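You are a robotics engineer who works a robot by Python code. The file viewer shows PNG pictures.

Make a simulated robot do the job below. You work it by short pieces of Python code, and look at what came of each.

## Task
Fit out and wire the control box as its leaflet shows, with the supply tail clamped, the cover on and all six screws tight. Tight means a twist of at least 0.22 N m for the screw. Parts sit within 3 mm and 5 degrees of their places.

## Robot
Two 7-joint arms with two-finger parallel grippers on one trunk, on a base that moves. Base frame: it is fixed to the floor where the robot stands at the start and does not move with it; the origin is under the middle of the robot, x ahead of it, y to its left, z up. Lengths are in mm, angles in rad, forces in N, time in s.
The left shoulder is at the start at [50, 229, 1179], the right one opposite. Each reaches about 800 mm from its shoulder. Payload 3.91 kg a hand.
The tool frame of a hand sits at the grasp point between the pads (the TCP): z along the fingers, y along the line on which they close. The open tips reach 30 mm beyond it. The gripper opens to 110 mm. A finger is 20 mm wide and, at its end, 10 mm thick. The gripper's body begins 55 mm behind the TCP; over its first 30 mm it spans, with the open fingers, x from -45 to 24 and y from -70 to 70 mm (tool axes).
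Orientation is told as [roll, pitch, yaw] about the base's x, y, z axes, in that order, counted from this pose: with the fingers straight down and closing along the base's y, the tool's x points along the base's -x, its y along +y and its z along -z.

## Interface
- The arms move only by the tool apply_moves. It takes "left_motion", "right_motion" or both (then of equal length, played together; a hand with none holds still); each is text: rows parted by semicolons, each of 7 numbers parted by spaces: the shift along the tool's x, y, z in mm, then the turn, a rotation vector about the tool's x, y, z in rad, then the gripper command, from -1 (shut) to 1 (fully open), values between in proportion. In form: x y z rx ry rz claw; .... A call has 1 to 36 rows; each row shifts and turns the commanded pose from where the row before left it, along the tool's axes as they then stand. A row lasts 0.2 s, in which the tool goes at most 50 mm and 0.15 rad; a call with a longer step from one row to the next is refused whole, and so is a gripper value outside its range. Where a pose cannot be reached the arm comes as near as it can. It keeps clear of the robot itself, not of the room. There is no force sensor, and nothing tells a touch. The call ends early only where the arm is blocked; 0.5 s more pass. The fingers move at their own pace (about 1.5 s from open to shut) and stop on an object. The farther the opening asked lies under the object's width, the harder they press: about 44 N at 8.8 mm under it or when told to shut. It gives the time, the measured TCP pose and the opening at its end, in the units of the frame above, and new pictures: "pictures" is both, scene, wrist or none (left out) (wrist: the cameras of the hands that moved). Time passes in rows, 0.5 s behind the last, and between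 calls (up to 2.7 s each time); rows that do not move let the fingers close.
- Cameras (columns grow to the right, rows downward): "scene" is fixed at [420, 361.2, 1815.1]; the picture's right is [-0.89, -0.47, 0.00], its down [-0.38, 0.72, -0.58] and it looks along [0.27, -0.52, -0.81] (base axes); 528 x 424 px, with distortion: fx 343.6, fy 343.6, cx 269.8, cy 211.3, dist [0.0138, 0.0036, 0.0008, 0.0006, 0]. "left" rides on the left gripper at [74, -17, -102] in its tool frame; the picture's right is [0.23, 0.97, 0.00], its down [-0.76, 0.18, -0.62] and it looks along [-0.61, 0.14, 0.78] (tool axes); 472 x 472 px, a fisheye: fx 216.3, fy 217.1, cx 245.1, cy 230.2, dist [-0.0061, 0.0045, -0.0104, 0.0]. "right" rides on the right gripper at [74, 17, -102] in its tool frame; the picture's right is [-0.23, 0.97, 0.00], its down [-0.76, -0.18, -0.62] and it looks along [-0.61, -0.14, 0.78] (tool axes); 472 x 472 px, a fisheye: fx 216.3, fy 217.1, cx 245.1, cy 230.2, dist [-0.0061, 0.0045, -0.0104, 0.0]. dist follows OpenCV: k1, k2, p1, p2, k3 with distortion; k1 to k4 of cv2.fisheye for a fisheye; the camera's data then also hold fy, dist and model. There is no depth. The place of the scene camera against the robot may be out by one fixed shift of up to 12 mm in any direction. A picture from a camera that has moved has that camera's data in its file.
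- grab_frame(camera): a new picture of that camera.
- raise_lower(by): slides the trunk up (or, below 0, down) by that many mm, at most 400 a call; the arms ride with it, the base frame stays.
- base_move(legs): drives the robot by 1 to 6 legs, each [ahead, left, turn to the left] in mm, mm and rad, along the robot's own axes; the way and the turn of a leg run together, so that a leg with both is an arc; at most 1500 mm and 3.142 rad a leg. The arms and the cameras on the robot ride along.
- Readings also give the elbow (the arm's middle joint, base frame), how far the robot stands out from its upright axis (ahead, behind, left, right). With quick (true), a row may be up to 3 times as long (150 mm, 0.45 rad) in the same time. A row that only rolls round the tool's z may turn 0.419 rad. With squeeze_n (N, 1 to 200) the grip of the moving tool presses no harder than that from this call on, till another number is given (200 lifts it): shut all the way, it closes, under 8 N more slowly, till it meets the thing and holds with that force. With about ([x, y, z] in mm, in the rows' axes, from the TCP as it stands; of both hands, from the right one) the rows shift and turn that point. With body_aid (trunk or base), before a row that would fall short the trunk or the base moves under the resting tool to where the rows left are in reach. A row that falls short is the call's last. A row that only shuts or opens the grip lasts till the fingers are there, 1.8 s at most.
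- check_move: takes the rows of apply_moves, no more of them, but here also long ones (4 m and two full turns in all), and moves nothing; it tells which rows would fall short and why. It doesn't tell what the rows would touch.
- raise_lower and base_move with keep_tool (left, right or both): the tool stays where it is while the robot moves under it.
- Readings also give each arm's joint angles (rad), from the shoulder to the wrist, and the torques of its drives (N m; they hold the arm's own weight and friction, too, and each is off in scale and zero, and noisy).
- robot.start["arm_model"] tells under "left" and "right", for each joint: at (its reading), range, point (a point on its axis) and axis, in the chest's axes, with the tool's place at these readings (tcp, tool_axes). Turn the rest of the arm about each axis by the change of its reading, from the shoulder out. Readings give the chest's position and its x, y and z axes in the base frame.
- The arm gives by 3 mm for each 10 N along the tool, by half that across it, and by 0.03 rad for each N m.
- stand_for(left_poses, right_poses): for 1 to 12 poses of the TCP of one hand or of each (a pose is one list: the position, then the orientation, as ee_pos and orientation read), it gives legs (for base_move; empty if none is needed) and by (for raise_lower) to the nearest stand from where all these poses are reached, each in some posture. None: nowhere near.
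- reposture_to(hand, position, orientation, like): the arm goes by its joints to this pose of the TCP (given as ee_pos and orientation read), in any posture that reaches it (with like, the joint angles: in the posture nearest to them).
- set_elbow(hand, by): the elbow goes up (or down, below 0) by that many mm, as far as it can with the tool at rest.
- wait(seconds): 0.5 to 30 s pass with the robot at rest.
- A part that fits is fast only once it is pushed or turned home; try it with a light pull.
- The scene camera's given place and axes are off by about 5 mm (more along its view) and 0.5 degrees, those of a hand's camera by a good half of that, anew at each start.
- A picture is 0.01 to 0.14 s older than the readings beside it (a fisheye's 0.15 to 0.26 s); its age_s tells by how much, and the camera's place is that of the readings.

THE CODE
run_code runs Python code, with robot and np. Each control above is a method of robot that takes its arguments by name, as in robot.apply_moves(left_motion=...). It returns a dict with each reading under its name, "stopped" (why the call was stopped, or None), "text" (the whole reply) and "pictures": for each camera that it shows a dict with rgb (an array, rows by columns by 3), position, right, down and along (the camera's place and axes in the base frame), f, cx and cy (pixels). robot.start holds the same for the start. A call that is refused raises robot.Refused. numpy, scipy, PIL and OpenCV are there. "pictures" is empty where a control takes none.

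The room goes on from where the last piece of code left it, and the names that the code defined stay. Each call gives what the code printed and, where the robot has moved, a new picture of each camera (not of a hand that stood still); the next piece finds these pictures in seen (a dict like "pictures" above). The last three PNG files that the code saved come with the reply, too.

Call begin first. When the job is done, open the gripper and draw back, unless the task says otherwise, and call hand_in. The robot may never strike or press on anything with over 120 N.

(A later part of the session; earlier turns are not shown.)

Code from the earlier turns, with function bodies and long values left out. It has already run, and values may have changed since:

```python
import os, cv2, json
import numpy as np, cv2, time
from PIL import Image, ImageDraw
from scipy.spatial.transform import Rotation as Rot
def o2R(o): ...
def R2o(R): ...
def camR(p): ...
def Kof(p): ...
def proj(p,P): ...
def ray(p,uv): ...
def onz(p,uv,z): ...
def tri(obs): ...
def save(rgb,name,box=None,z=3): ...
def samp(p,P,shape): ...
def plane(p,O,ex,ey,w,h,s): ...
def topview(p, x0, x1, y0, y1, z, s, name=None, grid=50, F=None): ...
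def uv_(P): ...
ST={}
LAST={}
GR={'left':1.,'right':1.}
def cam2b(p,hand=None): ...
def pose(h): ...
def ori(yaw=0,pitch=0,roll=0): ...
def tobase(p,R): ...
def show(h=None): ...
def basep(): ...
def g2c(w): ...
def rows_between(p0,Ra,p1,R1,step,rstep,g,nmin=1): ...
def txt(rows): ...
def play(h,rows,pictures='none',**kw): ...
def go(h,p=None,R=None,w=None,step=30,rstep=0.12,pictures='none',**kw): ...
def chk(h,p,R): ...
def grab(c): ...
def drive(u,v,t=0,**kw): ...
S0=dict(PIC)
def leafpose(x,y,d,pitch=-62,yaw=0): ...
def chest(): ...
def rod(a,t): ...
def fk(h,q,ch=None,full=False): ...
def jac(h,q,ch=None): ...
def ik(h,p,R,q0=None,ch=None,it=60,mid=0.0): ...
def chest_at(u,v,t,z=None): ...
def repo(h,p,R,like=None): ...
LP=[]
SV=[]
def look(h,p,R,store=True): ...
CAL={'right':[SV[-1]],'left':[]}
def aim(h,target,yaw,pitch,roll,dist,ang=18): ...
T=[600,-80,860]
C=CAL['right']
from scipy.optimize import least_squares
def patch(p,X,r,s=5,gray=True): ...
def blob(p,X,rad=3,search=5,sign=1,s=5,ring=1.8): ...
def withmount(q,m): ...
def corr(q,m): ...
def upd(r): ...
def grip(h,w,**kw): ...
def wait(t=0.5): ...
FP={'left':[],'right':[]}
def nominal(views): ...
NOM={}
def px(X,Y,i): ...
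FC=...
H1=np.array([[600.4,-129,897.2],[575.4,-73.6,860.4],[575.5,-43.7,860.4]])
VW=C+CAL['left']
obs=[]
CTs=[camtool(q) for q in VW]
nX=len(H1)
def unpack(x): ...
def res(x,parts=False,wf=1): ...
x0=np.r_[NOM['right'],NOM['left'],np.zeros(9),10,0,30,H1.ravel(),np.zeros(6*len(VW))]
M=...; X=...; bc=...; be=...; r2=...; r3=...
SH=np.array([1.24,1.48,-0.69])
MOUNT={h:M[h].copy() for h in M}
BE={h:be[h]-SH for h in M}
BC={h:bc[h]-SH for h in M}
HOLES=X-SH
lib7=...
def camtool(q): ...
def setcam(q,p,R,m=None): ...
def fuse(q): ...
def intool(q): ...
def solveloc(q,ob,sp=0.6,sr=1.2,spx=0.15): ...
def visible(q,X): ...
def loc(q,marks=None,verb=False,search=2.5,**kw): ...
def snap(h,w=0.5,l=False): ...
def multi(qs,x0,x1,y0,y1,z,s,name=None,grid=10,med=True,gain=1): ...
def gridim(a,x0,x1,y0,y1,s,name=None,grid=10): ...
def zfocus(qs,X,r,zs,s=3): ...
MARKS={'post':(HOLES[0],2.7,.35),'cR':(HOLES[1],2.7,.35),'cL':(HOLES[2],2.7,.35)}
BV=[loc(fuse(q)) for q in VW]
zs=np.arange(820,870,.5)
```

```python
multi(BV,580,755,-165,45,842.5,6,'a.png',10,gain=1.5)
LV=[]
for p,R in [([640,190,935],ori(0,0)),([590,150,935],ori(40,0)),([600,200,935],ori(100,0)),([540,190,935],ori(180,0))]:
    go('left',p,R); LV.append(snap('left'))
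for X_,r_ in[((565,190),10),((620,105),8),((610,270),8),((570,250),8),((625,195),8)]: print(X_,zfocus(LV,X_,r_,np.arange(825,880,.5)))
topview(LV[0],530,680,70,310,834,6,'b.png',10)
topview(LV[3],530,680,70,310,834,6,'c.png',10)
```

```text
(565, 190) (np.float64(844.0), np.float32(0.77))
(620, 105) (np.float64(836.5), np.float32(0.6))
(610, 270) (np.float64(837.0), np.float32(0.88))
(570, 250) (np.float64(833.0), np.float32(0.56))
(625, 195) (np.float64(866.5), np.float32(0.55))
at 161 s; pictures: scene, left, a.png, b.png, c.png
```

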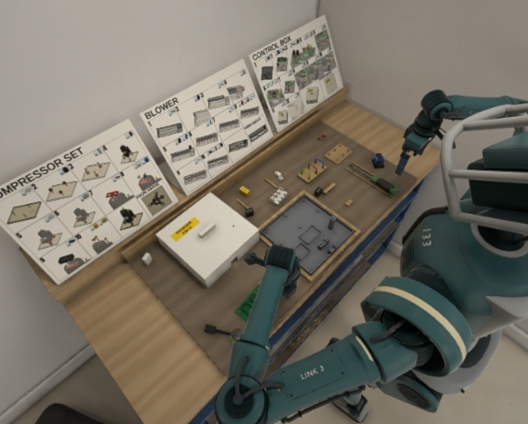

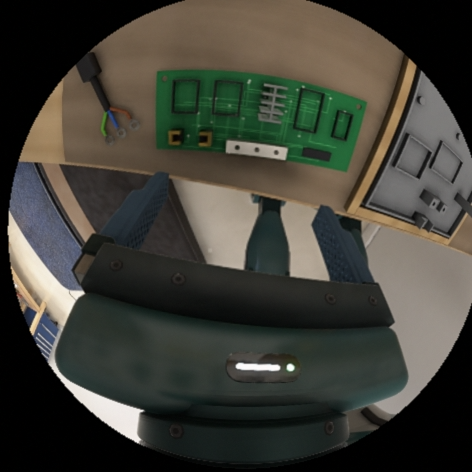

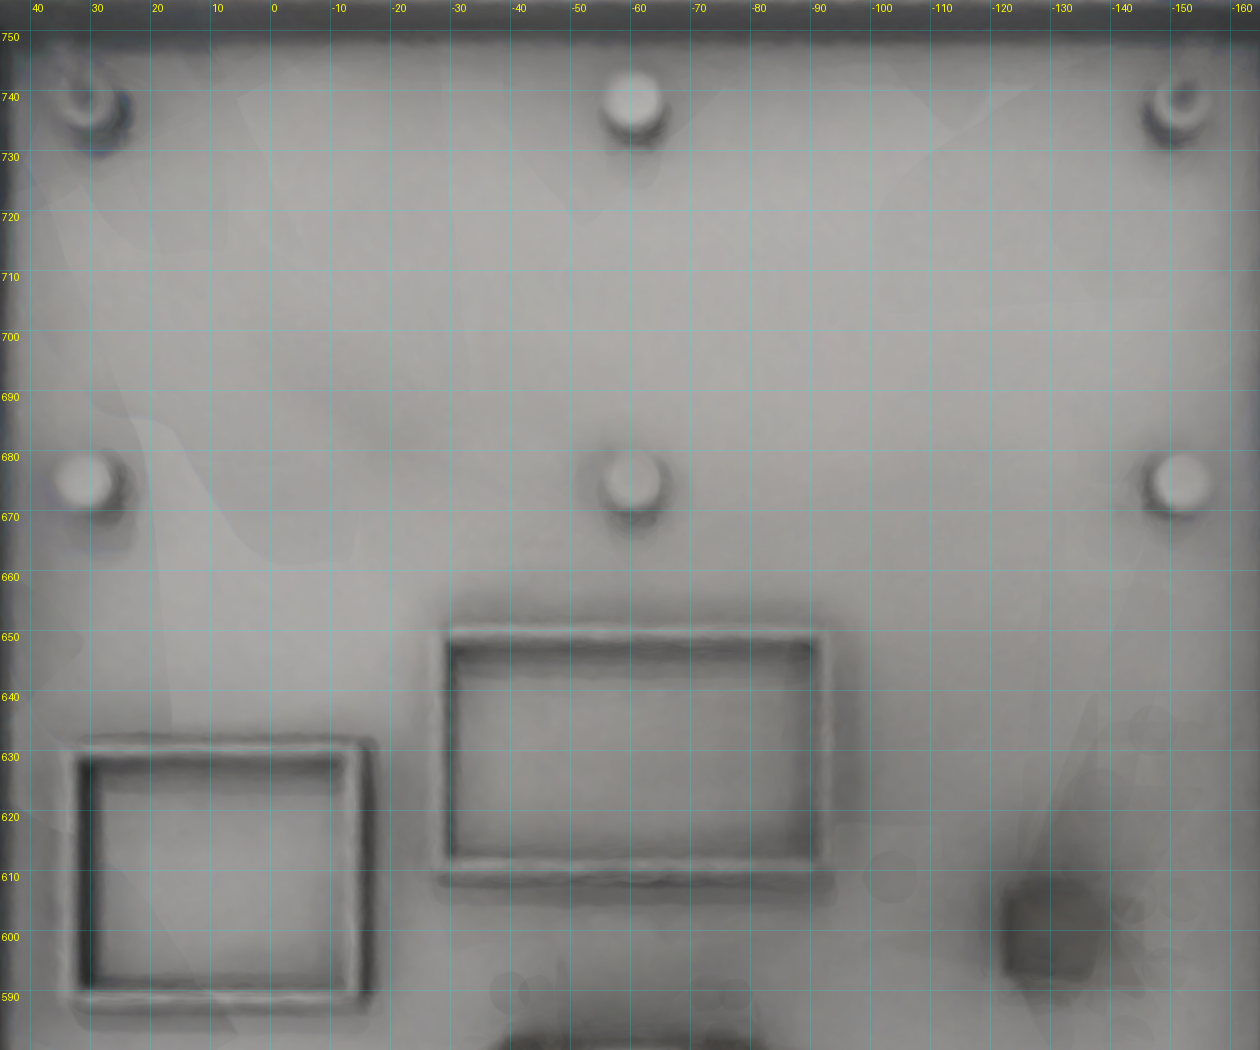

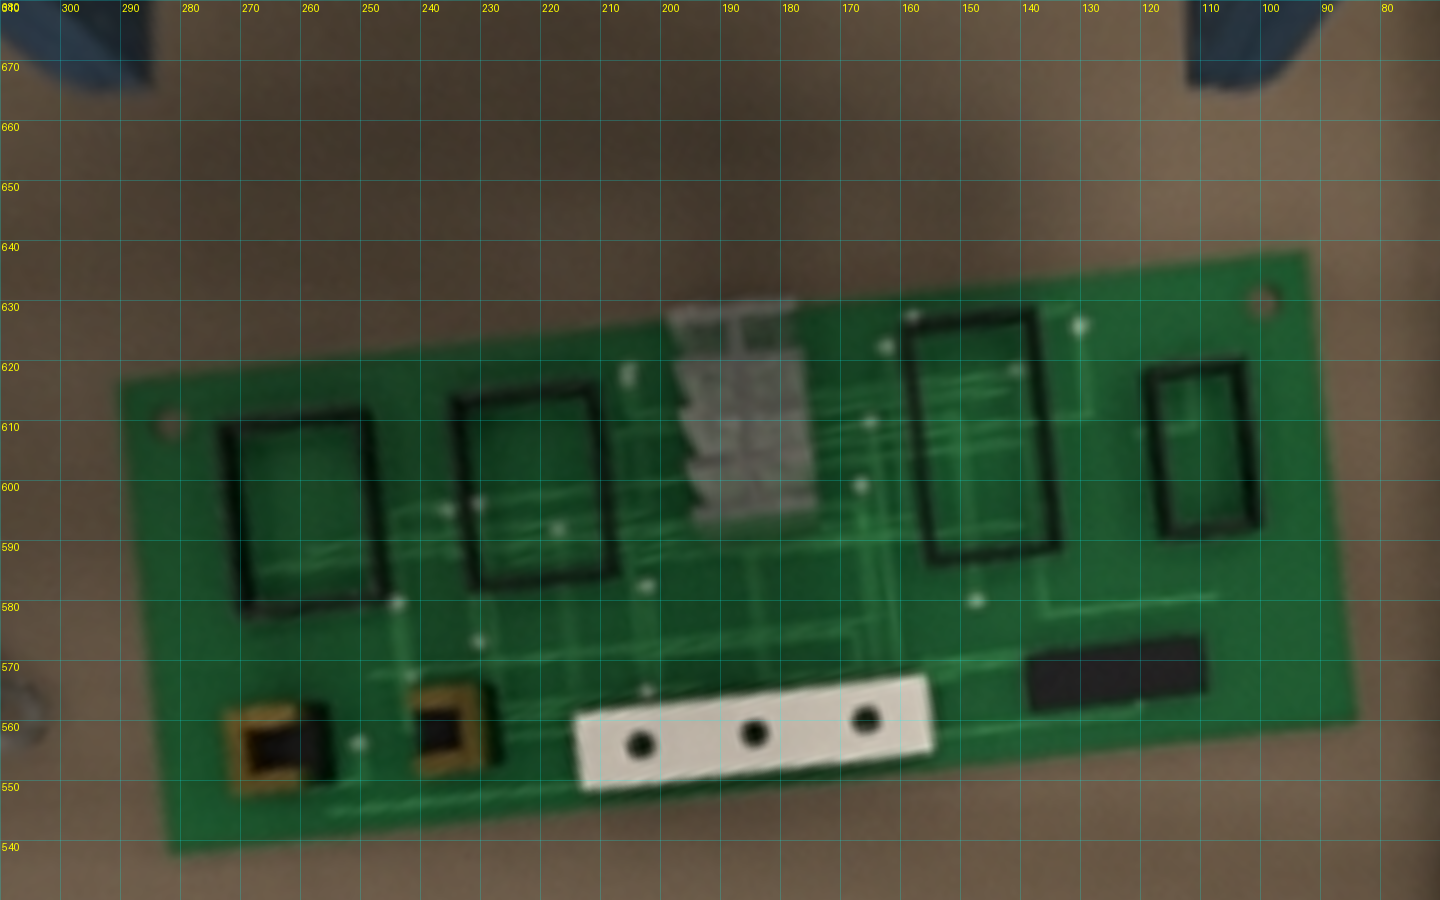

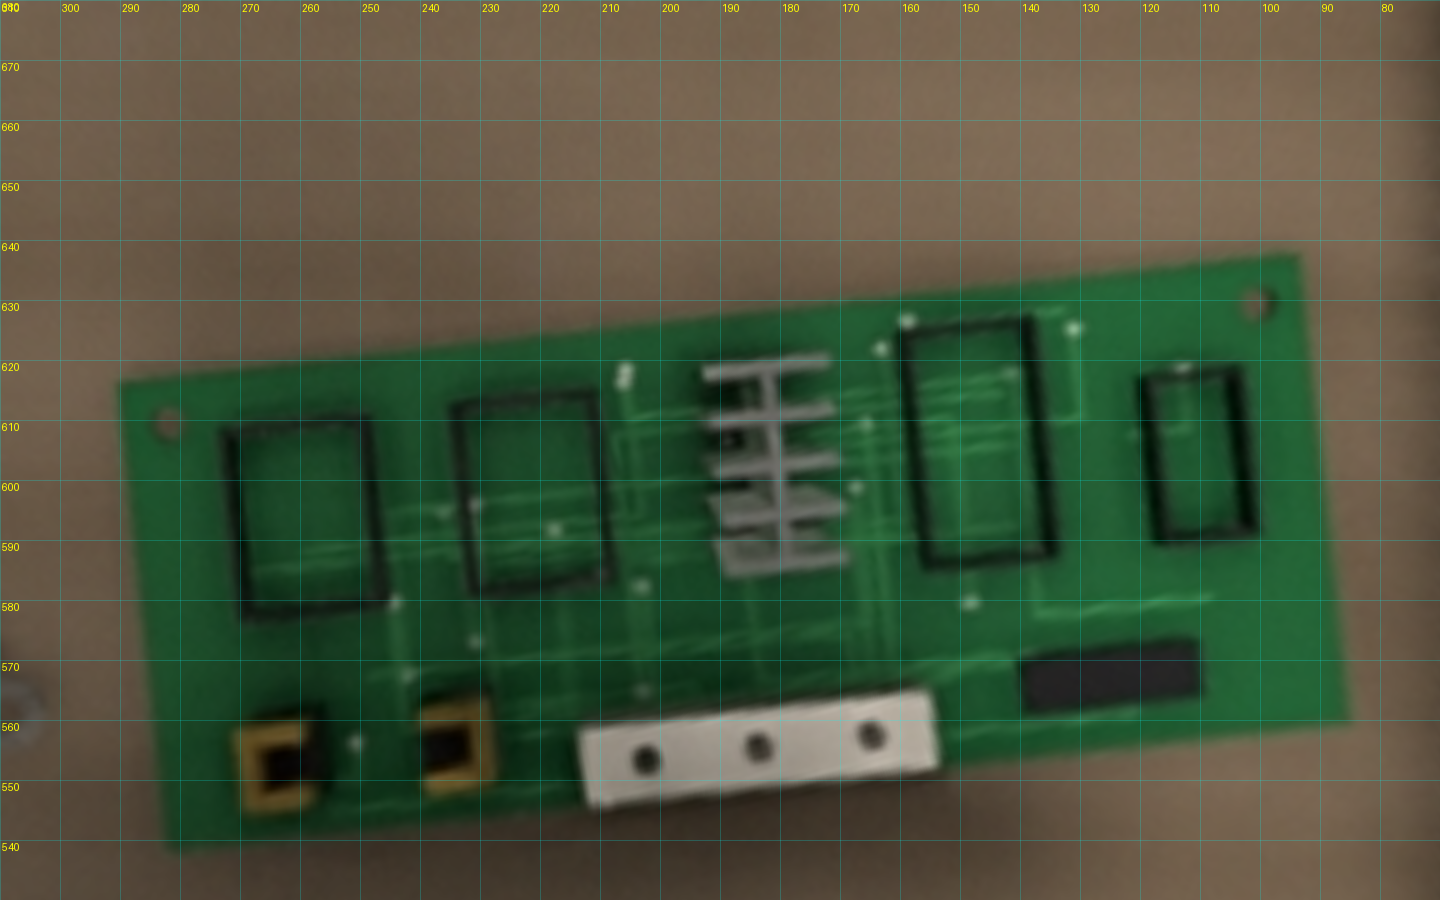

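```python
lib8=r'''
CMD={}
def sync(h): p,R=pose(h); CMD[h]=(p+BE[h],R)
def play(h,rows,pictures='none',**kw):
    for i in range(0,len(rows),36):
        last=i+36>=len(rows)
        a={h+'_motion':txt(rows[i:i+36])}; a.update(kw)
        if last and pictures!='none': a['pictures']=pictures
        r=upd(robot.apply_moves(**a))
        p,R=CMD[h]
        for w in rows[i:i+36]: p=p+R@np.array(w[:3]); R=R@Rot.from_rotvec(w[3:6]).as_matrix()
        CMD[h]=(p,R)
        if r.get('stopped'): sync(h); break
    return r
def err(h):
    p,R=pose(h); return np.r_[p+BE[h]-CMD[h][0],1000*Rot.from_matrix(R@CMD[h][1].T).as_rotvec()]
def blend(h,k=0.3):
    e=err(h); p,R=CMD[h]; CMD[h]=(p+k*e[:3],Rot.from_rotvec(k*e[3:]/1000).as_matrix()@R)
def go(h,p=None,R=None,w=None,step=30,rstep=0.12,pictures='none',free=True,**kw):
    p0,Ra=CMD[h]
    if p is None: p=p0
    if R is None: R=Ra
    if w is not None: GR[h]=g2c(w)
    r=play(h,rows_between(p0,Ra,p,R,step,rstep,GR[h]),pictures,**kw)
    e=err(h)
    if free:
        if np.abs(e[:3]).max()>3.5 or np.abs(e[3:]).max()>15: print('NOTE',h,'off by',e.round(1))
        else: blend(h,0.15)
    return r
def rel(h,d,dyaw=0,step=10,**kw):
    p,R=CMD[h]; return go(h,p+np.array(d,float),Rot.from_euler('z',dyaw,degrees=True).as_matrix()@R,step=step,free=False,**kw)
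def tp(q): return np.r_[q['T'][0],np.degrees(R2o(q['T'][1]))].round(2)
'''
exec(lib8); open('lib.py','a').write(lib8)
sync('left'); sync('right')
go('left',[600,150,980],ori(90)); go('left',[640,-30,945],ori(0))
q=snap('left',l=True); p0=q['T'][0]; c0=CMD['left'][0]; print(tp(q),err('left'))
for d in [(0,0,0),(.5,0,0),(.5,0,0),(-.5,0,0),(-.5,0,0),(0,.5,0),(0,.5,0),(0,-.5,0),(0,-.5,0),(0,0,-1),(0,0,-1),(0,0,-5),(0,0,7)]:
    rel('left',d); q=loc(snap('left')); print(CMD['left'][0]-c0,(q['T'][0]-p0).round(2),tp(q)[3:],err('left').round(1),ST['chest position'])
```

```text
loc ['post', 'cR', 'cL'] [-0.31 -0.15 -0.01  0.05 -0.12 -0.59] res 0.11
[640.12 -31.29 946.55  -0.31   0.18  -0.07] [-0.083 -0.481  1.68  -4.247  3.404 -1.358]
[0. 0. 0.] [-0.08  0.16 -0.01] [-0.31  0.19 -0.04] [-0.  -0.4  1.6 -4.2  3.4 -1.4] [179.4, -124.4, 1180.5]
[0.5 0.  0. ] [ 0.71  0.76 -0.07] [-0.29  0.23 -0.08] [ 0.1 -0.9  1.  -4.2  3.4 -1.4] [179.4, -124.4, 1180.5]
[1. 0. 0.] [1.36 0.27 1.08] [-0.3   0.18 -0.02] [ 0.7 -0.2  2.5 -4.2  3.4 -1.4] [179.4, -124.4, 1180.5]
[0.5 0.  0. ] [ 1.39  0.05 -0.06] [-0.31  0.2  -0.08] [ 0.9 -1.9  1.3 -4.2  3.4 -1.4] [179.4, -124.4, 1180.5]
[0. 0. 0.] [0.65 0.75 0.04] [-0.33  0.2  -0.08] [ 0.8 -1.1  2.2 -4.2  3.4 -1.4] [179.4, -124.4, 1180.5]
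[0.  0.5 0. ] [ 0.68  0.83 -0.01] [-0.32  0.2  -0.08] [ 0.8 -1.6  2.2 -4.2  3.4 -1.4] [179.4, -124.4, 1180.5]
[0. 1. 0.] [1.34 1.5  0.07] [-0.29  0.21 -0.03] [ 1.7  0.5  0.7 -4.2  3.4 -1.4] [179.4, -124.4, 1180.5]
[0.  0.5 0. ] [0.83 2.18 0.88] [-0.29  0.24 -0.06] [-0.5  1.   1.4 -4.2  3.4 -1.4] [179.4, -124.4, 1180.5]
[0. 0. 0.] [0.8  1.31 0.82] [-0.33  0.24 -0.08] [ 0.1 -0.2  2.  -4.2  3.4 -1.4] [179.4, -124.4, 1180.5]
[ 0.  0. -1.] [0.76 1.52 0.02] [-0.34  0.23 -0.05] [ 0.4  1.   1.2 -4.2  3.4 -1.4] [179.4, -124.4, 1180.5]
[ 0.  0. -2.] [ 0.34  1.33 -0.1 ] [-0.31  0.17 -0.03] [-0.   0.4  2.3 -4.2  3.4 -1.4] [179.4, -124.4, 1180.5]
[ 0.  0. -7.] [ 0.05  1.3  -6.06] [-0.34  0.2  -0.08] [-0.1  1.4  2.3 -4.2  3.4 -1.4] [179.4, -124.4, 1180.5]
[0. 0. 0.] [0.42 0.84 2.25] [-0.31  0.21 -0.06] [ 1.  -0.7  3.8 -4.2  3.4 -1.4] [179.4, -124.4, 1180.5]
at 180 s; pictures: scene, left
```

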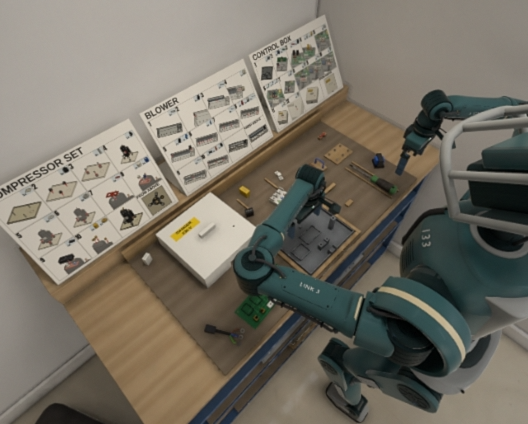

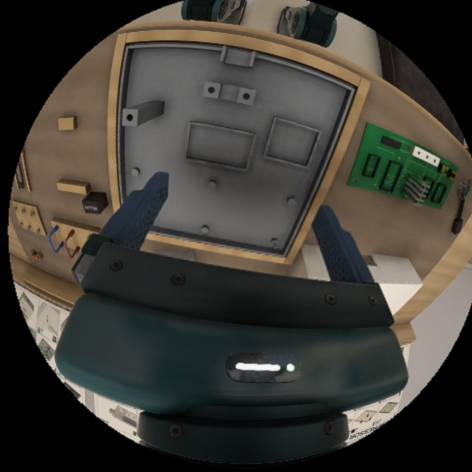

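```python
TS=[]; q=loc(snap('left')); TS.append(q); p0=q['T'][0]; c0=CMD['left'][0]; j0=np.array(ST['left_joint angles'])
def shift(a,b,box):
    g=lambda q:cv2.GaussianBlur(q['rgb'][box[1]:box[3],box[0]:box[2]].astype(np.float32).mean(2),(0,0),1)
    W=np.eye(2,3,dtype=np.float32); cv2.findTransformECC(g(a),g(b),W,cv2.MOTION_TRANSLATION); return W[:,2].round(2)
for d in [(0,0,0),(0,0,0),(0,.25,0),(0,.25,0),(0,.25,0),(0,.25,0),(0,.25,0),(0,.25,0),(0,0,0),(0,0,0),(0,3,0),(0,-3,0),(0,3,0),(0,-3,0),(0,0,0)]:
    rel('left',d); q=loc(snap('left')); TS.append(q)
    print(CMD['left'][0]-c0,(q['T'][0]-p0).round(2),'box',shift(TS[0],q,(180,70,330,180)),'body',shift(TS[0],q,(100,255,200,295)),'dq',(1000*(np.array(ST['left_joint angles'])-j0)).round(0),'cam',(q['tool'][0]-TS[0]['tool'][0]).round(1))
```

```text
[0. 0. 0.] [-0.   -0.02  0.02] box [0.01 0.02] body [-0.01  0.02] dq [0. 0. 0. 0. 0. 0. 0.] cam [0. 0. 0.]
[0. 0. 0.] [-0.02 -0.02  0.03] box [0.04 0.02] body [-0.01  0.  ] dq [0. 0. 0. 0. 0. 0. 0.] cam [0. 0. 0.]
[0.   0.25 0.  ] [-0.02 -0.    0.06] box [0.04 0.01] body [ 0.03 -0.01] dq [0. 0. 0. 0. 0. 0. 0.] cam [0. 0. 0.]
[0.  0.5 0. ] [ 0.04 -0.02 -0.23] box [0.08 0.03] body [0.02 0.01] dq [-2.  0. -2. -2. -2. -1.  0.] cam [-1.1 -0.3 -1.6]
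[0.   0.75 0.  ] [-0.06 -0.03 -1.03] box [0.18 0.2 ] body [0.06 0.01] dq [-2.  0. -2. -2.  0. -1.  0.] cam [-1.1 -0.3 -1.6]
[0. 1. 0.] [-0.07  1.3  -1.85] box [-0.93  0.  ] body [0.15 0.  ] dq [-4.  5. -3.  2. -2. -3. -2.] cam [-0.2  0.8 -2.8]
[0.   1.25 0.  ] [-0.08  1.4  -1.73] box [-1.04 -0.02] body [0.15 0.02] dq [-4.  5. -3.  2. -2. -3. -2.] cam [-0.1  0.8 -2.7]
[0.  1.5 0. ] [-0.08  1.38 -1.75] box [-1.    0.01] body [ 0.01 -0.04] dq [-4.  5. -3.  2. -2. -3. -2.] cam [-0.1  0.8 -2.7]
[0.  1.5 0. ] [-0.08  1.39 -1.73] box [-1.03 -0.01] body [ 0.03 -0.05] dq [-4.  5. -3.  2. -2. -3. -2.] cam [-0.1  0.8 -2.7]
[0.  1.5 0. ] [-0.08  1.4  -1.73] box [-1.04 -0.01] body [0.16 0.01] dq [-4.  5. -3.  2. -2. -3. -2.] cam [-0.1  0.8 -2.7]
[0.  4.5 0. ] [ 0.01  4.24 -1.9 ] box [-3.76 -0.67] body [ 0.04 -0.07] dq [-4. 14. -3.  7. -2. -3. -5.] cam [ 0.4  4.  -2.9]
[0.  1.5 0. ] [-0.14  1.37 -2.  ] box [-0.92  0.02] body [ 0.12 -0.06] dq [-4.  5. -3.  2. -2. -3. -2.] cam [ 0.   2.3 -2.2]
[0.  4.5 0. ] [ 0.02  4.29 -0.72] box [-3.87 -0.84] body [-0.17 -0.05] dq [-2. 14. -2.  7.  0. -1. -5.] cam [-1.1  4.2 -0.7]
[0.  1.5 0. ] [-0.82  1.14 -0.95] box [-1.17  0.6 ] body [ 0.03 -0.03] dq [-2.  5. -2.  5. -2. -1.  0.] cam [-1.7  2.  -0.6]
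[0.  1.5 0. ] [-0.73  1.28 -0.94] box [-1.24  0.5 ] body [-0.   -0.05] dq [-2.  5. -2.  5. -2. -1.  0.] cam [-1.6  2.1 -0.6]
at 194 s; pictures: scene
```

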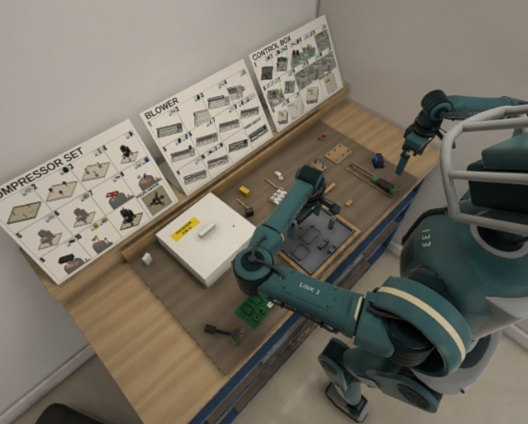

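```python
lib9=r'''
def trunk(by):
    r=upd(robot.raise_lower(by=float(by)))
    for h in CMD: CMD[h]=(CMD[h][0]+[0,0,by],CMD[h][1])
    if r.get('stopped'):
        for h in CMD: sync(h)
    return r
'''
exec(lib9); open('lib.py','a').write(lib9)
q=loc(snap('left')); p0=q['T'][0]; j0=np.array(ST['left_joint angles'])
for by in (5,-5,-2,-1,3,20,-20):
    try:
        t0=ST['t']; trunk(by); q=loc(snap('left')); print(by,(q['T'][0]-p0).round(2),(1000*(np.array(ST['left_joint angles'])-j0)).round(0),ST['chest position'],ST['t']-t0)
    except robot.Refused as e: print(by,e)
```

```text
5 [ 0.07 -0.09  5.35] [0. 0. 0. 0. 2. 0. 0.] [179.5, -124.1, 1186.2] 1.4000000000000057
-5 [ 0.04 -0.09  0.36] [-7. -2. -5. -3. -7. -7. -2.] [179.5, -124.1, 1186.2] 1.0999999999999943
-2 [ 0.17 -0.12 -1.45] [-5.  0. -5. -3. -5. -6.  0.] [179.2, -124.5, 1182.0] 1.1999999999999886
-1 [ 0.07 -0.12 -2.74] [-7. -2. -5. -3. -5. -7. -2.] [179.2, -124.5, 1182.0] 1.0
3 [ 0.05 -0.26  0.39] [-2.  0. -1. -1. -1. -2.  0.] [179.2, -124.5, 1182.0] 1.1000000000000227
20 [-0.09 -0.02 20.5 ] [ 2.  0. -3.  0.  2. -4.  0.] [179.3, -123.9, 1201.3] 1.5
-20 [ 0.04 -0.02  0.27] [-2.  0. -3. -1. -1. -6.  0.] [179.2, -125.0, 1182.9] 1.5
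at 203 s; pictures: scene
```

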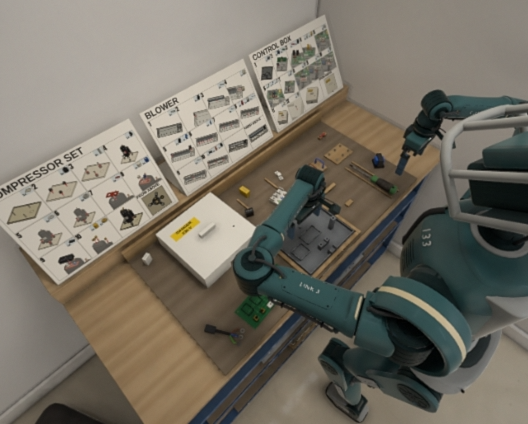

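```python
lib10=r'''
def Rz(d): return Rot.from_euler('z',d,degrees=True).as_matrix()
def inobj(q,O): p,R=q['T']; return setcam(q,O[1].T@(p-O[0]),O[1].T@R)
def mul(A,B): return A[0]+A[1]@B[0],A[1]@B[1]
def inv(A): return -A[1].T@A[0],A[1].T
def desc(O): return np.r_[O[0],Rot.from_matrix(O[1]).as_euler('xyz',degrees=True)].round(2)
def fitobj(q,marks,O,search=3,sp=3,sr=20,verb=True,n=2):
    for i in range(n):
        r=loc(inobj(q,O),marks,verb=verb and i==n-1,search=search if i==0 else 1.8,sp=sp,sr=sr)
        O=mul(q['T'],inv(r['T']))
    return O
def ba(qs,marks,search=2.5,sp=.5,sr=1.0,it=2):
    ks=list(marks); X=np.array([marks[k][0] for k in ks],float); qs0=qs
    for _ in range(it):
        ob=[]
        for i,q in enumerate(qs):
            for j,k in enumerate(ks):
                if not visible(q,X[j]): continue
                P,uv,sc=blob(q,X[j],marks[k][1],search,np.sign(marks[k][2]))
                if sc>abs(marks[k][2]) and np.linalg.norm(P-X[j])<search-.25: ob.append((i,j,uv))
        n=len(qs); X0=X.copy()
        def mk(x): return [setcam(q,q['T'][0]+d[:3],Rot.from_rotvec(d[3:]/1000).as_matrix()@q['T'][1]) for q,d in zip(qs0,x[:6*n].reshape(-1,6))]
        def f(x):
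            cs=mk(x); XX=x[6*n:].reshape(-1,3); D=x[:6*n].reshape(-1,6)
            return np.r_[np.concatenate([proj(cs[i],XX[j])[0]-uv for i,j,uv in ob])/.15,D[:,:3].ravel()/sp,D[:,3:].ravel()/sr,(XX-X0).ravel()/10]
        so=least_squares(f,np.r_[np.zeros(6*n),X.ravel()],loss='soft_l1',f_scale=1.5); qs=mk(so.x); X=so.x[6*n:].reshape(-1,3)
    e=np.abs(so.fun[:2*len(ob)].reshape(-1,2)*.15).max(1)
    for j,k in enumerate(ks):
        ee=[x for x,o in zip(e,ob) if o[1]==j]; print(k,X[j].round(2),len(ee),np.round(max(ee),2) if ee else None)
    return qs,{k:(X[j],)+tuple(marks[k][1:]) for j,k in enumerate(ks)}
'''
exec(lib10); open('lib.py','a').write(lib10)
def pp(X,Y): return np.array([680-Y/6,310-X/6,834.])
dots=[(1077,327),(884,347),(868,422),(860,486),(974,601),(645,586),(557,529),(397,602),(478,642),(357,743),(446,511)]
mk={'d%d'%i:(pp(*d),1.3,-.15) for i,d in enumerate(dots)}
for n,(X_,Y_) in zip(('hL','hM','hR'),[(640,745),(754,733),(866,720)]):
    mk[n]=(onz(LV[0],proj(LV[0],pp(X_,Y_))[0],844),2.2,.4)
LV2,mk=ba(LV,mk)
multi(LV2,535,645,80,295,834,7,'a.png',10,gain=1.6,med=False)
```

```text
d0 [625.51 130.99 834.85] 4 0.17
d1 [622.32 162.69 834.51] 4 0.18
d2 [609.77 165.59 835.  ] 3 0.15
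d3 [599.33 167.19 834.67] 4 0.07
d4 [580.03 148.02 834.68] 4 0.1
d5 [582.72 202.65 834.46] 3 0.07
d6 [592.23 217.41 834.63] 3 0.04
d7 [580.02 244.18 834.2 ] 4 0.25
d8 [573.49 230.66 834.19] 4 0.15
d9 [556.72 250.52 834.73] 3 0.13
d10 [595.36 235.44 835.01] 4 0.38
hL [556.51 202.22 843.94] 4 0.05
hM [558.42 184.35 843.96] 4 0.11
hR [560.43 166.54 844.09] 4 0.11
at 203 s; pictures: a.png
```

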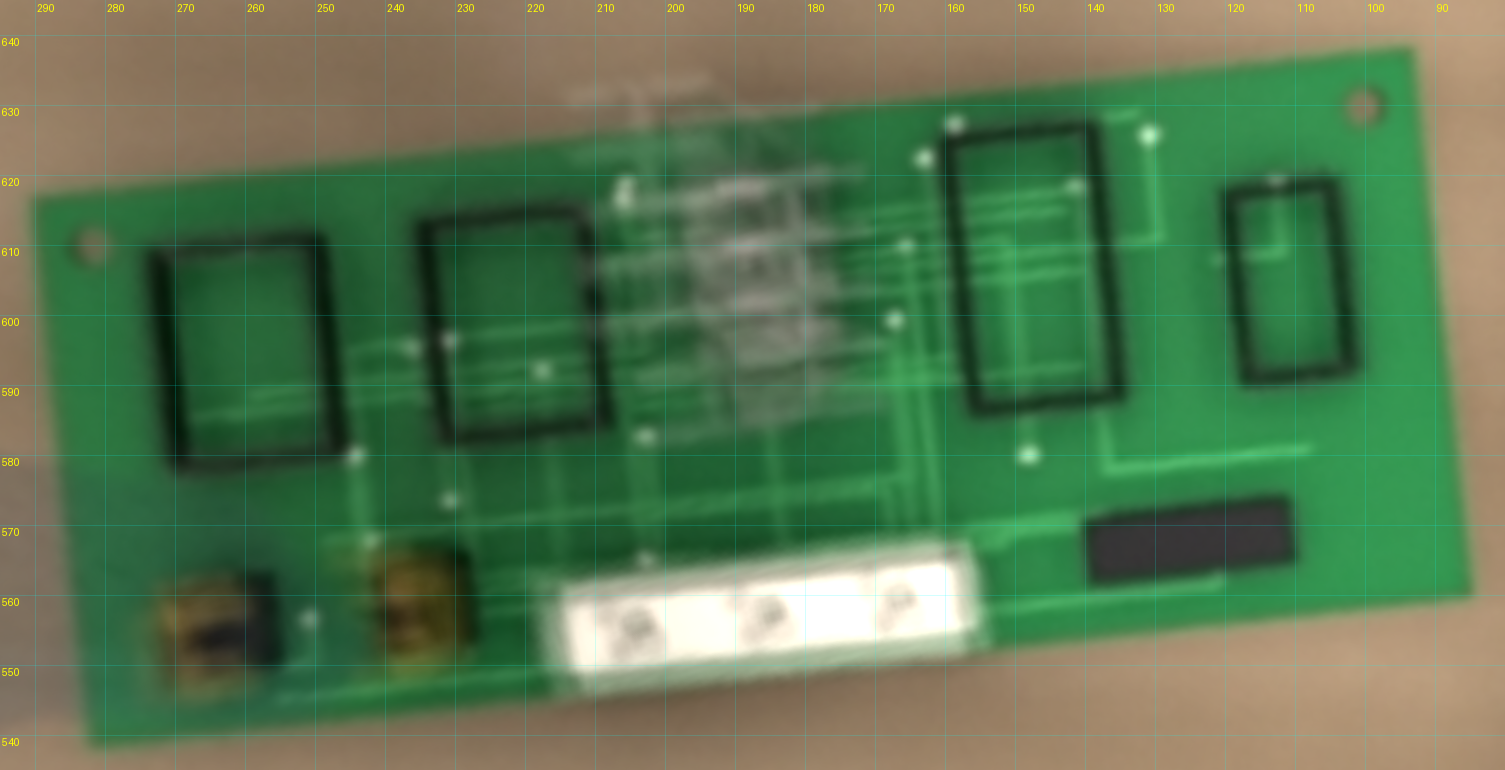

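```python
def redblob(qs,X,rad=2.6):
    out=[]
    for q in qs:
        r=dict(q); f=q['rgb'].astype(np.float32); g=np.clip(128+200*(f[...,0]-f[...,1])/(f[...,0]+f[...,1]+5),0,255).astype(np.uint8); r['rgb']=np.dstack([g]*3)
        out.append(blob(r,X,rad,3,-1)[0])
    return np.array(out)
a=redblob(LV2,[609.9,281.8,834.]); b=redblob(LV2,[629.7,100.5,834.]); print(a,b,np.linalg.norm(a.mean(0)-b.mean(0)))
a=a.mean(0); b=b.mean(0); yw=np.degrees(np.arctan2(b[0]-a[0],a[1]-b[1])); PCB=(np.r_[(a[:2]+b[:2])/2,834.6],Rz(yw)); print(desc(PCB))
PM={k:(PCB[1].T@(v[0]-PCB[0]),)+v[1:] for k,v in mk.items()}
for k in PM:
    if k[0]=='d': PM[k][0][2]=0
print({k:v[0].round(2) for k,v in PM.items()})
QO=[inobj(q,PCB) for q in LV2]
for X_,r_ in[((-15,0),10),((-22,72),12),((-22,-45),10),((-60,72),7),((-60,44),7)]: print(X_,zfocus(QO,X_,r_,np.arange(1,40,.5)))
a=multi(QO,-78,14,-104,104,2.5,7,None,10,gain=1.6,med=False); b=multi(QO,-40,8,-104,104,32,7,None,10,gain=1.6,med=False)
Image.fromarray(np.vstack([np.array(a),np.array(b)])).save('a.png')
sm={n:(np.array(X_),4.3,-.05) for n,X_ in [('sL',(674.7,31.1,842.3)),('sM',(674.7,-60.4,842.3)),('sR',(674.7,-151.9,842.3)),('sB',(738.5,-60.4,842.3))]}
for n,(X_,_,_) in sm.items():
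    o=[blob(q,X_,4.3,2.5,-1,ring=1.4) for q in BV if visible(q,X_)]; o=np.array([x[0] for x in o if x[2]>.05]); print(n,np.median(o,0),o.std(0),len(o))
```

```text
[[609.69  281.891 834.   ]
 [609.463 280.844 834.   ]
 [610.219 281.537 834.   ]
 [609.884 281.852 834.   ]] [[629.771 100.135 834.   ]
 [629.594 100.073 834.   ]
 [629.801 100.183 834.   ]
 [629.765 100.201 834.   ]] 182.47365309936188
[619.77 190.84 834.6    0.     0.     6.27]
{'d0': array([ -0.83, -60.12,   0.  ]), 'd1': array([ -0.54, -28.26,   0.  ]), 'd2': array([-12.7 , -24.01,   0.  ]), 'd3': array([-22.91, -21.27,   0.  ]), 'd4': array([-44.18, -38.23,   0.  ]), 'd5': array([-35.54,  15.78,   0.  ]), 'd6': array([-24.48,  29.42,   0.  ]), 'd7': array([-33.7 ,  57.36,   0.  ]), 'd8': array([-41.66,  44.63,   0.  ]), 'd9': array([-56.16,  66.2 ,   0.  ]), 'd10': array([-19.4,  47. ,   0. ]), 'hL': array([-61.64,  18.22,   9.34]), 'hM': array([-61.69,   0.24,   9.36]), 'hR': array([-61.64, -17.68,   9.49])}
(-15, 0) (np.float64(30.5), np.float32(0.56))
(-22, 72) (np.float64(1.5), np.float32(0.89))
(-22, -45) (np.float64(1.0), np.float32(0.93))
(-60, 72) (np.float64(13.0), np.float32(0.54))
(-60, 44) (np.float64(12.0), np.float32(0.72))
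sL [674.495  30.536 842.3  ] [0.546 0.442 0.   ] 22
sM [674.5   -60.564 842.3  ] [0.499 0.463 0.   ] 24
sR [ 674.494 -151.775  842.3  ] [0.638 0.551 0.   ] 22
sB [738.182 -60.68  842.3  ] [0.501 0.482 0.   ] 23
at 203 s; pictures: a.png
```

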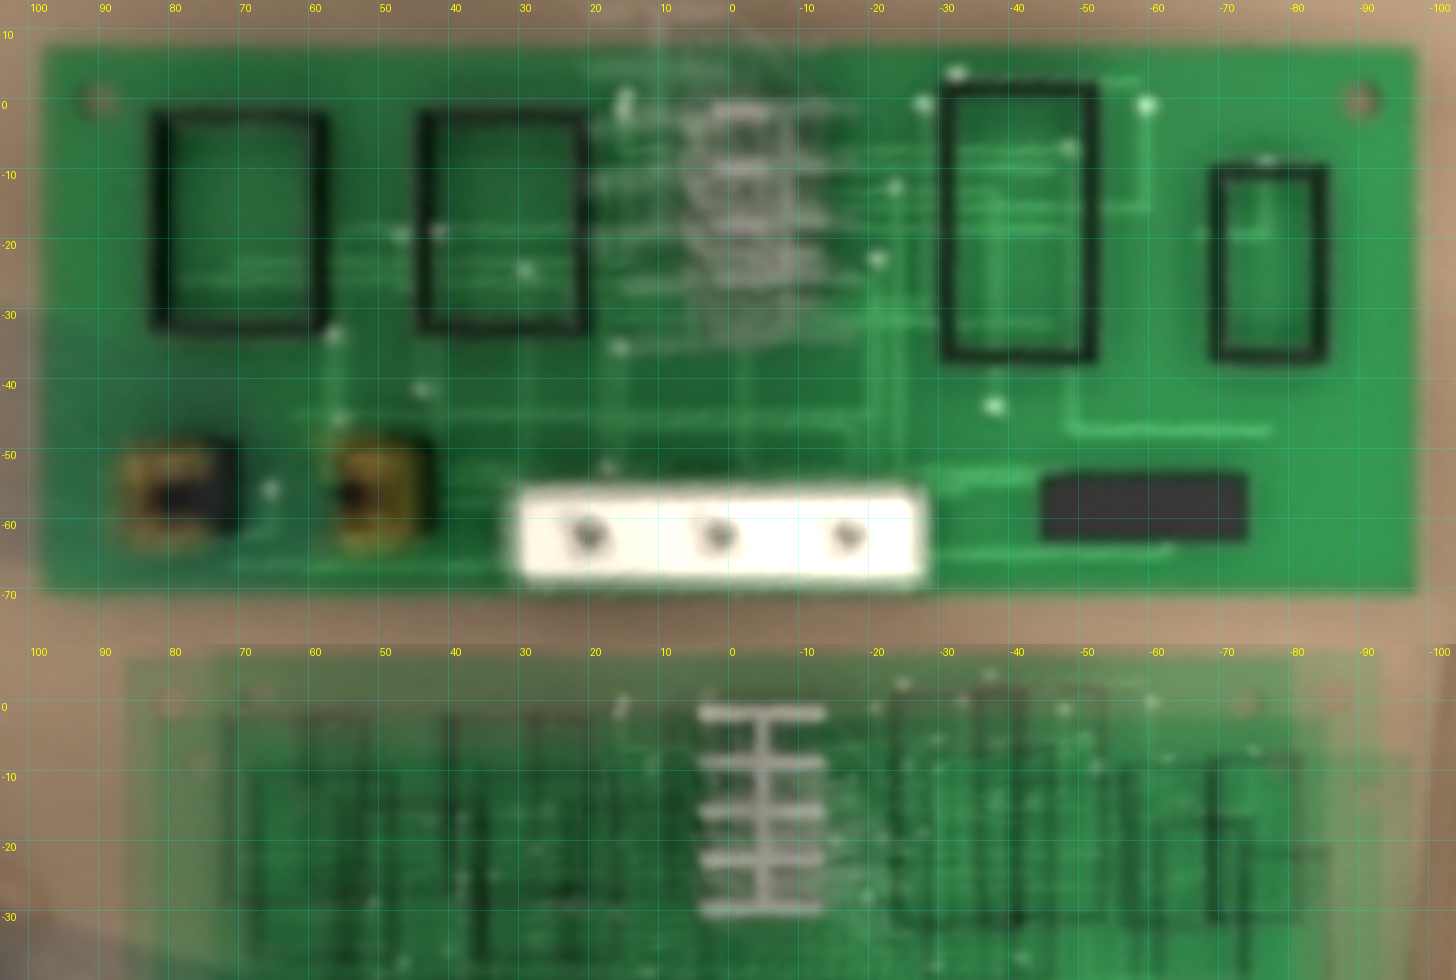

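```python
PCB=(PCB[0]+PCB[1]@np.array([0,.26,0]),PCB[1])
for k in PM: PM[k][0][1]-=.26
PM.pop('d10')
lib11=r'''
def stack(ims,name,horiz=True):
    ims=[np.array(i) for i in ims]; ax=0 if horiz else 1; m=max(i.shape[ax] for i in ims)
    ims=[np.pad(i,[(0,m-i.shape[0] if horiz else 0),(0,0 if horiz else m-i.shape[1]),(0,0)]) for i in ims]
    Image.fromarray(np.hstack(ims) if horiz else np.vstack(ims)).save(name)
def zoom(q,X,fov=80,n=700,name=None,gain=1,pts=None,segs=None,up=None):
    # upright pinhole view centred on point X, fov mm wide at that point
    X=np.array(X,float); a=X-q['position']; D=np.linalg.norm(a); a/=D
    dn=-np.array(up,float) if up is not None else (np.array([0,0,-1.]) if abs(a[2])<.8 else np.array([-1.,0,0]))
    r=np.cross(dn,a); r/=np.linalg.norm(r); dn=np.cross(a,r)
    im=plane(q,X-r*fov/2-dn*fov/2,r,dn,fov+1e-6,fov+1e-6,n/fov)
    im=np.clip(255*(im/255.)**(1/gain),0,255).astype(np.uint8)
    v=dict(position=q['position'],right=r,down=dn,along=a,f=D*n/fov,cx=n/2-.5,cy=n/2-.5,model='pin',rgb=im,cam=q.get('cam'))
    I=Image.fromarray(im); d=ImageDraw.Draw(I)
    if pts is not None:
        for u in proj(v,pts): d.line([(u[0]-5,u[1]),(u[0]+5,u[1])],fill=(255,0,255)); d.line([(u[0],u[1]-5),(u[0],u[1]+5)],fill=(255,0,255))
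    if segs is not None:
        for i,s_ in enumerate(segs): d.line([tuple(u) for u in proj(v,s_)],fill=[(255,0,255),(0,255,255),(255,255,0),(255,128,0)][i%4])
    if name: I.save(name)
    LAST['v']=v
    return I
def rect(cx,cy,z,lx,ly,O=None):
    P=np.array([[cx+a*lx/2,cy+b*ly/2,z] for a,b in[(1,1),(1,-1),(-1,-1),(-1,1),(1,1)]],float)
    return P if O is None else P@O[1].T+O[0]
def circ(X,r,O=None):
    t=np.linspace(0,2*np.pi,25); P=np.array(X,float)+np.c_[r*np.cos(t),r*np.sin(t),0*t]
    return P if O is None else P@O[1].T+O[0]
'''
exec(lib11); open('lib.py','a').write(lib11)
G=PCB[0]+PCB[1]@np.array([-16,-4.5,42]); print(G)
print(chk('left',[722,-65,886],ori(0)))
go('left',[620,100,980],ori(6.27),w=36); go('left',G+[0,0,45],ori(6.27)); q=snap('left'); O=fitobj(q,PM,PCB); print(desc(O),desc(mul(inv(O),q['T'])))
go('left',G,step=10); q=snap('left'); O=fitobj(q,PM,PCB); print(desc(O),desc(mul(inv(O),q['T'])))
zoom(q,G-[0,0,30],130,900,'a.png',1.4)
```

```text
[604.332 184.878 876.6  ]
every row is in reach
loc ['d0', 'd1', 'd3', 'd4', 'd5', 'd6', 'd7', 'd8', 'd9', 'hL', 'hM', 'hR'] [-0.01 -0.02 -0.03  0.24 -0.24  0.07] res 0.26
[618.98 191.12 834.67  -0.08   0.15   6.31] [ -15.86   -5.43   90.66 -179.75    0.14  179.87]
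loc: no marks
[619.74 191.1  834.6    0.     0.     6.27] [ -15.02   -4.8    43.33 -179.63    0.03  179.96]
at 208 s; pictures: scene, left, a.png
```

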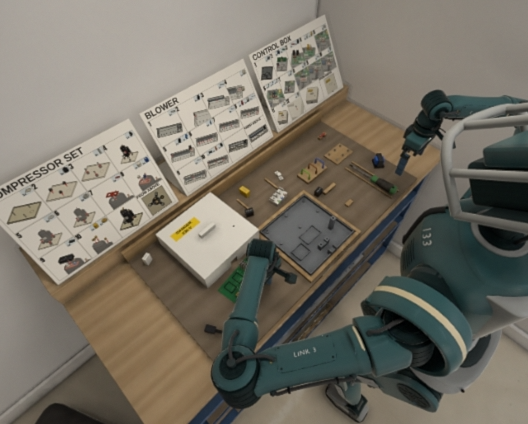

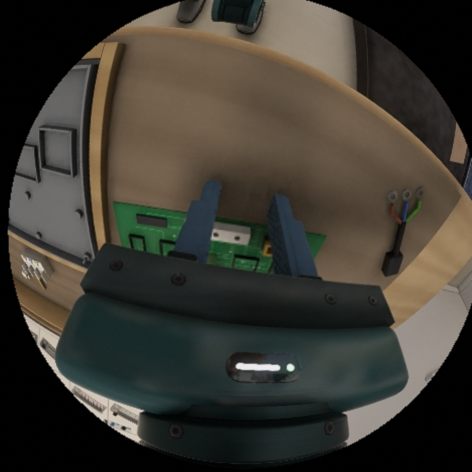

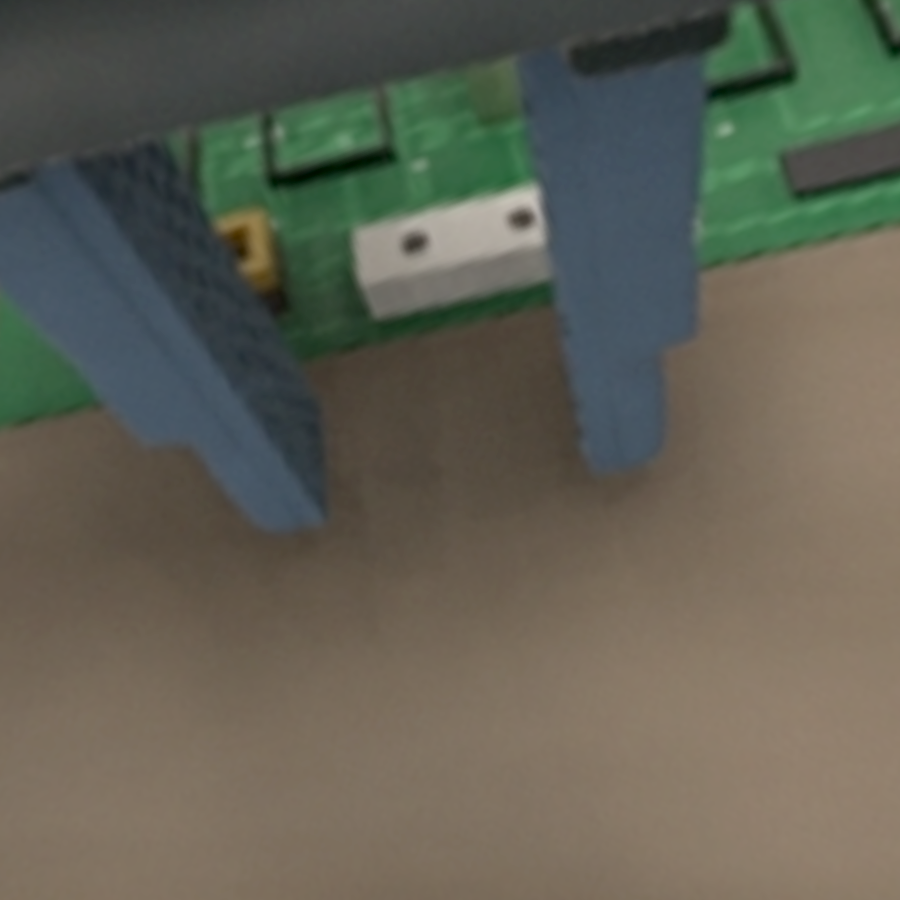

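```python
show(); print(LAST['r']['text'], err('left'))
topview(q,500,800,0,400,834,3,'a.png',20)
sc=grab('scene'); stack([topview(S0['scene'],480,1000,-100,420,834,1.5,None,50),topview(sc,480,1000,-100,420,834,1.5,None,50)],'b.png')
print(open('printed.txt').read()[-1500:]); print(sorted(os.listdir('pics'))[-8:])
```

```text
left [604.6 183.6 877.5] rpy [-0.3  0.   6.2] w 36.3 q [ 1.29  1.02 -1.63  1.97 -1.82  1.36 -2.06] el [ 425.  417. 1134.]
right [ 519.9 -379.9 1049.7] rpy [-0.3 -0.2  0.2] w 109.9 q [ 1.53  1.45 -1.31  2.33 -1.42  1.74 -2.24] el [ 323. -598. 1186.]
taken [ 0.319 -1.11   0.605 -4.309 -0.471 -0.879]

['364_left.json', '364_left.png', '364_right.json', '364_right.png', '364_scene.json', '364_scene.png', '365_scene.json', '365_scene.png']
at 208 s; pictures: a.png, b.png
```

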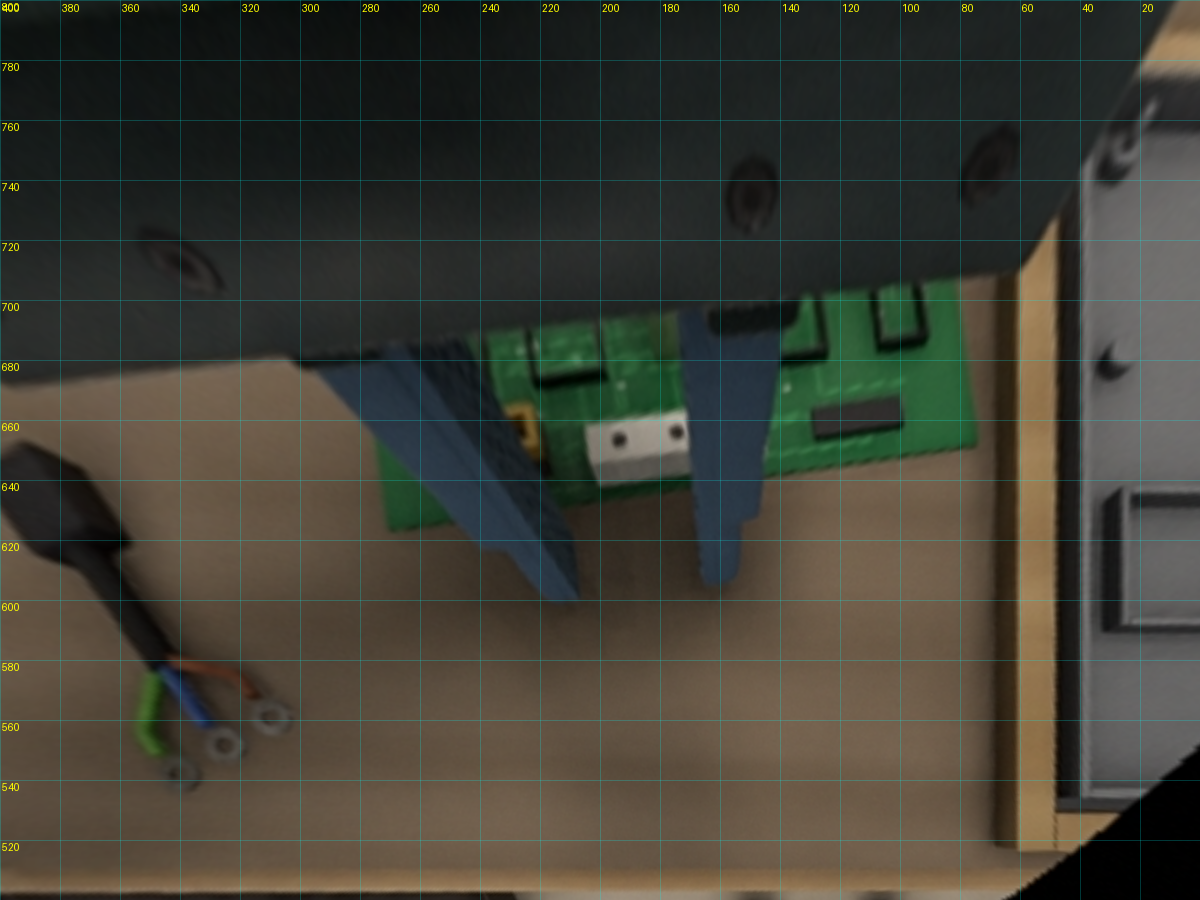

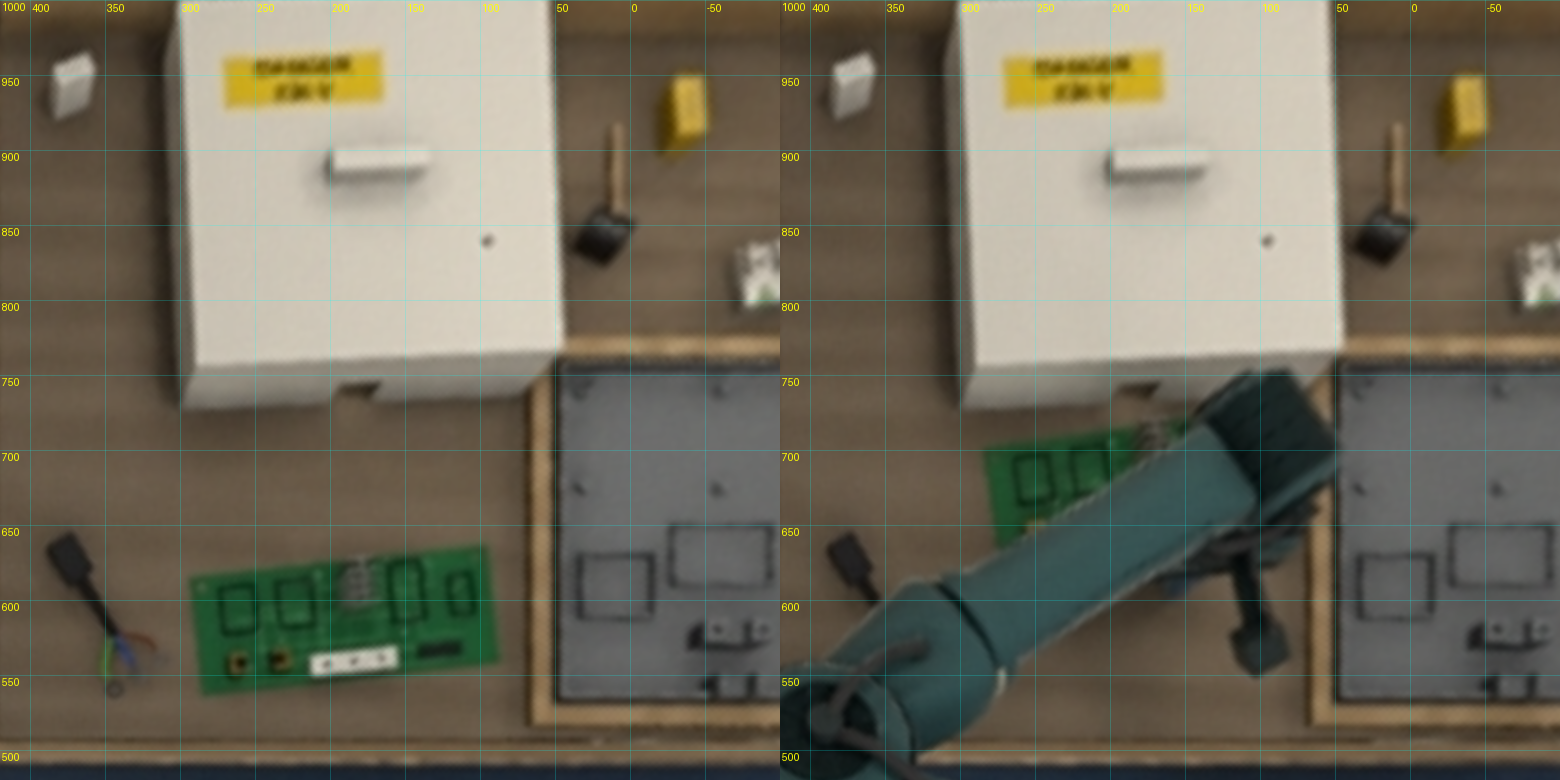

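```python
rel('left',[0,0,70],step=20); go('left',[690,176,945],ori(8),w=100); q=snap('left')
topview(q,600,760,50,310,834.6,5,'a.png',10)
```

```text
at 210 s; pictures: scene, left, a.png
```

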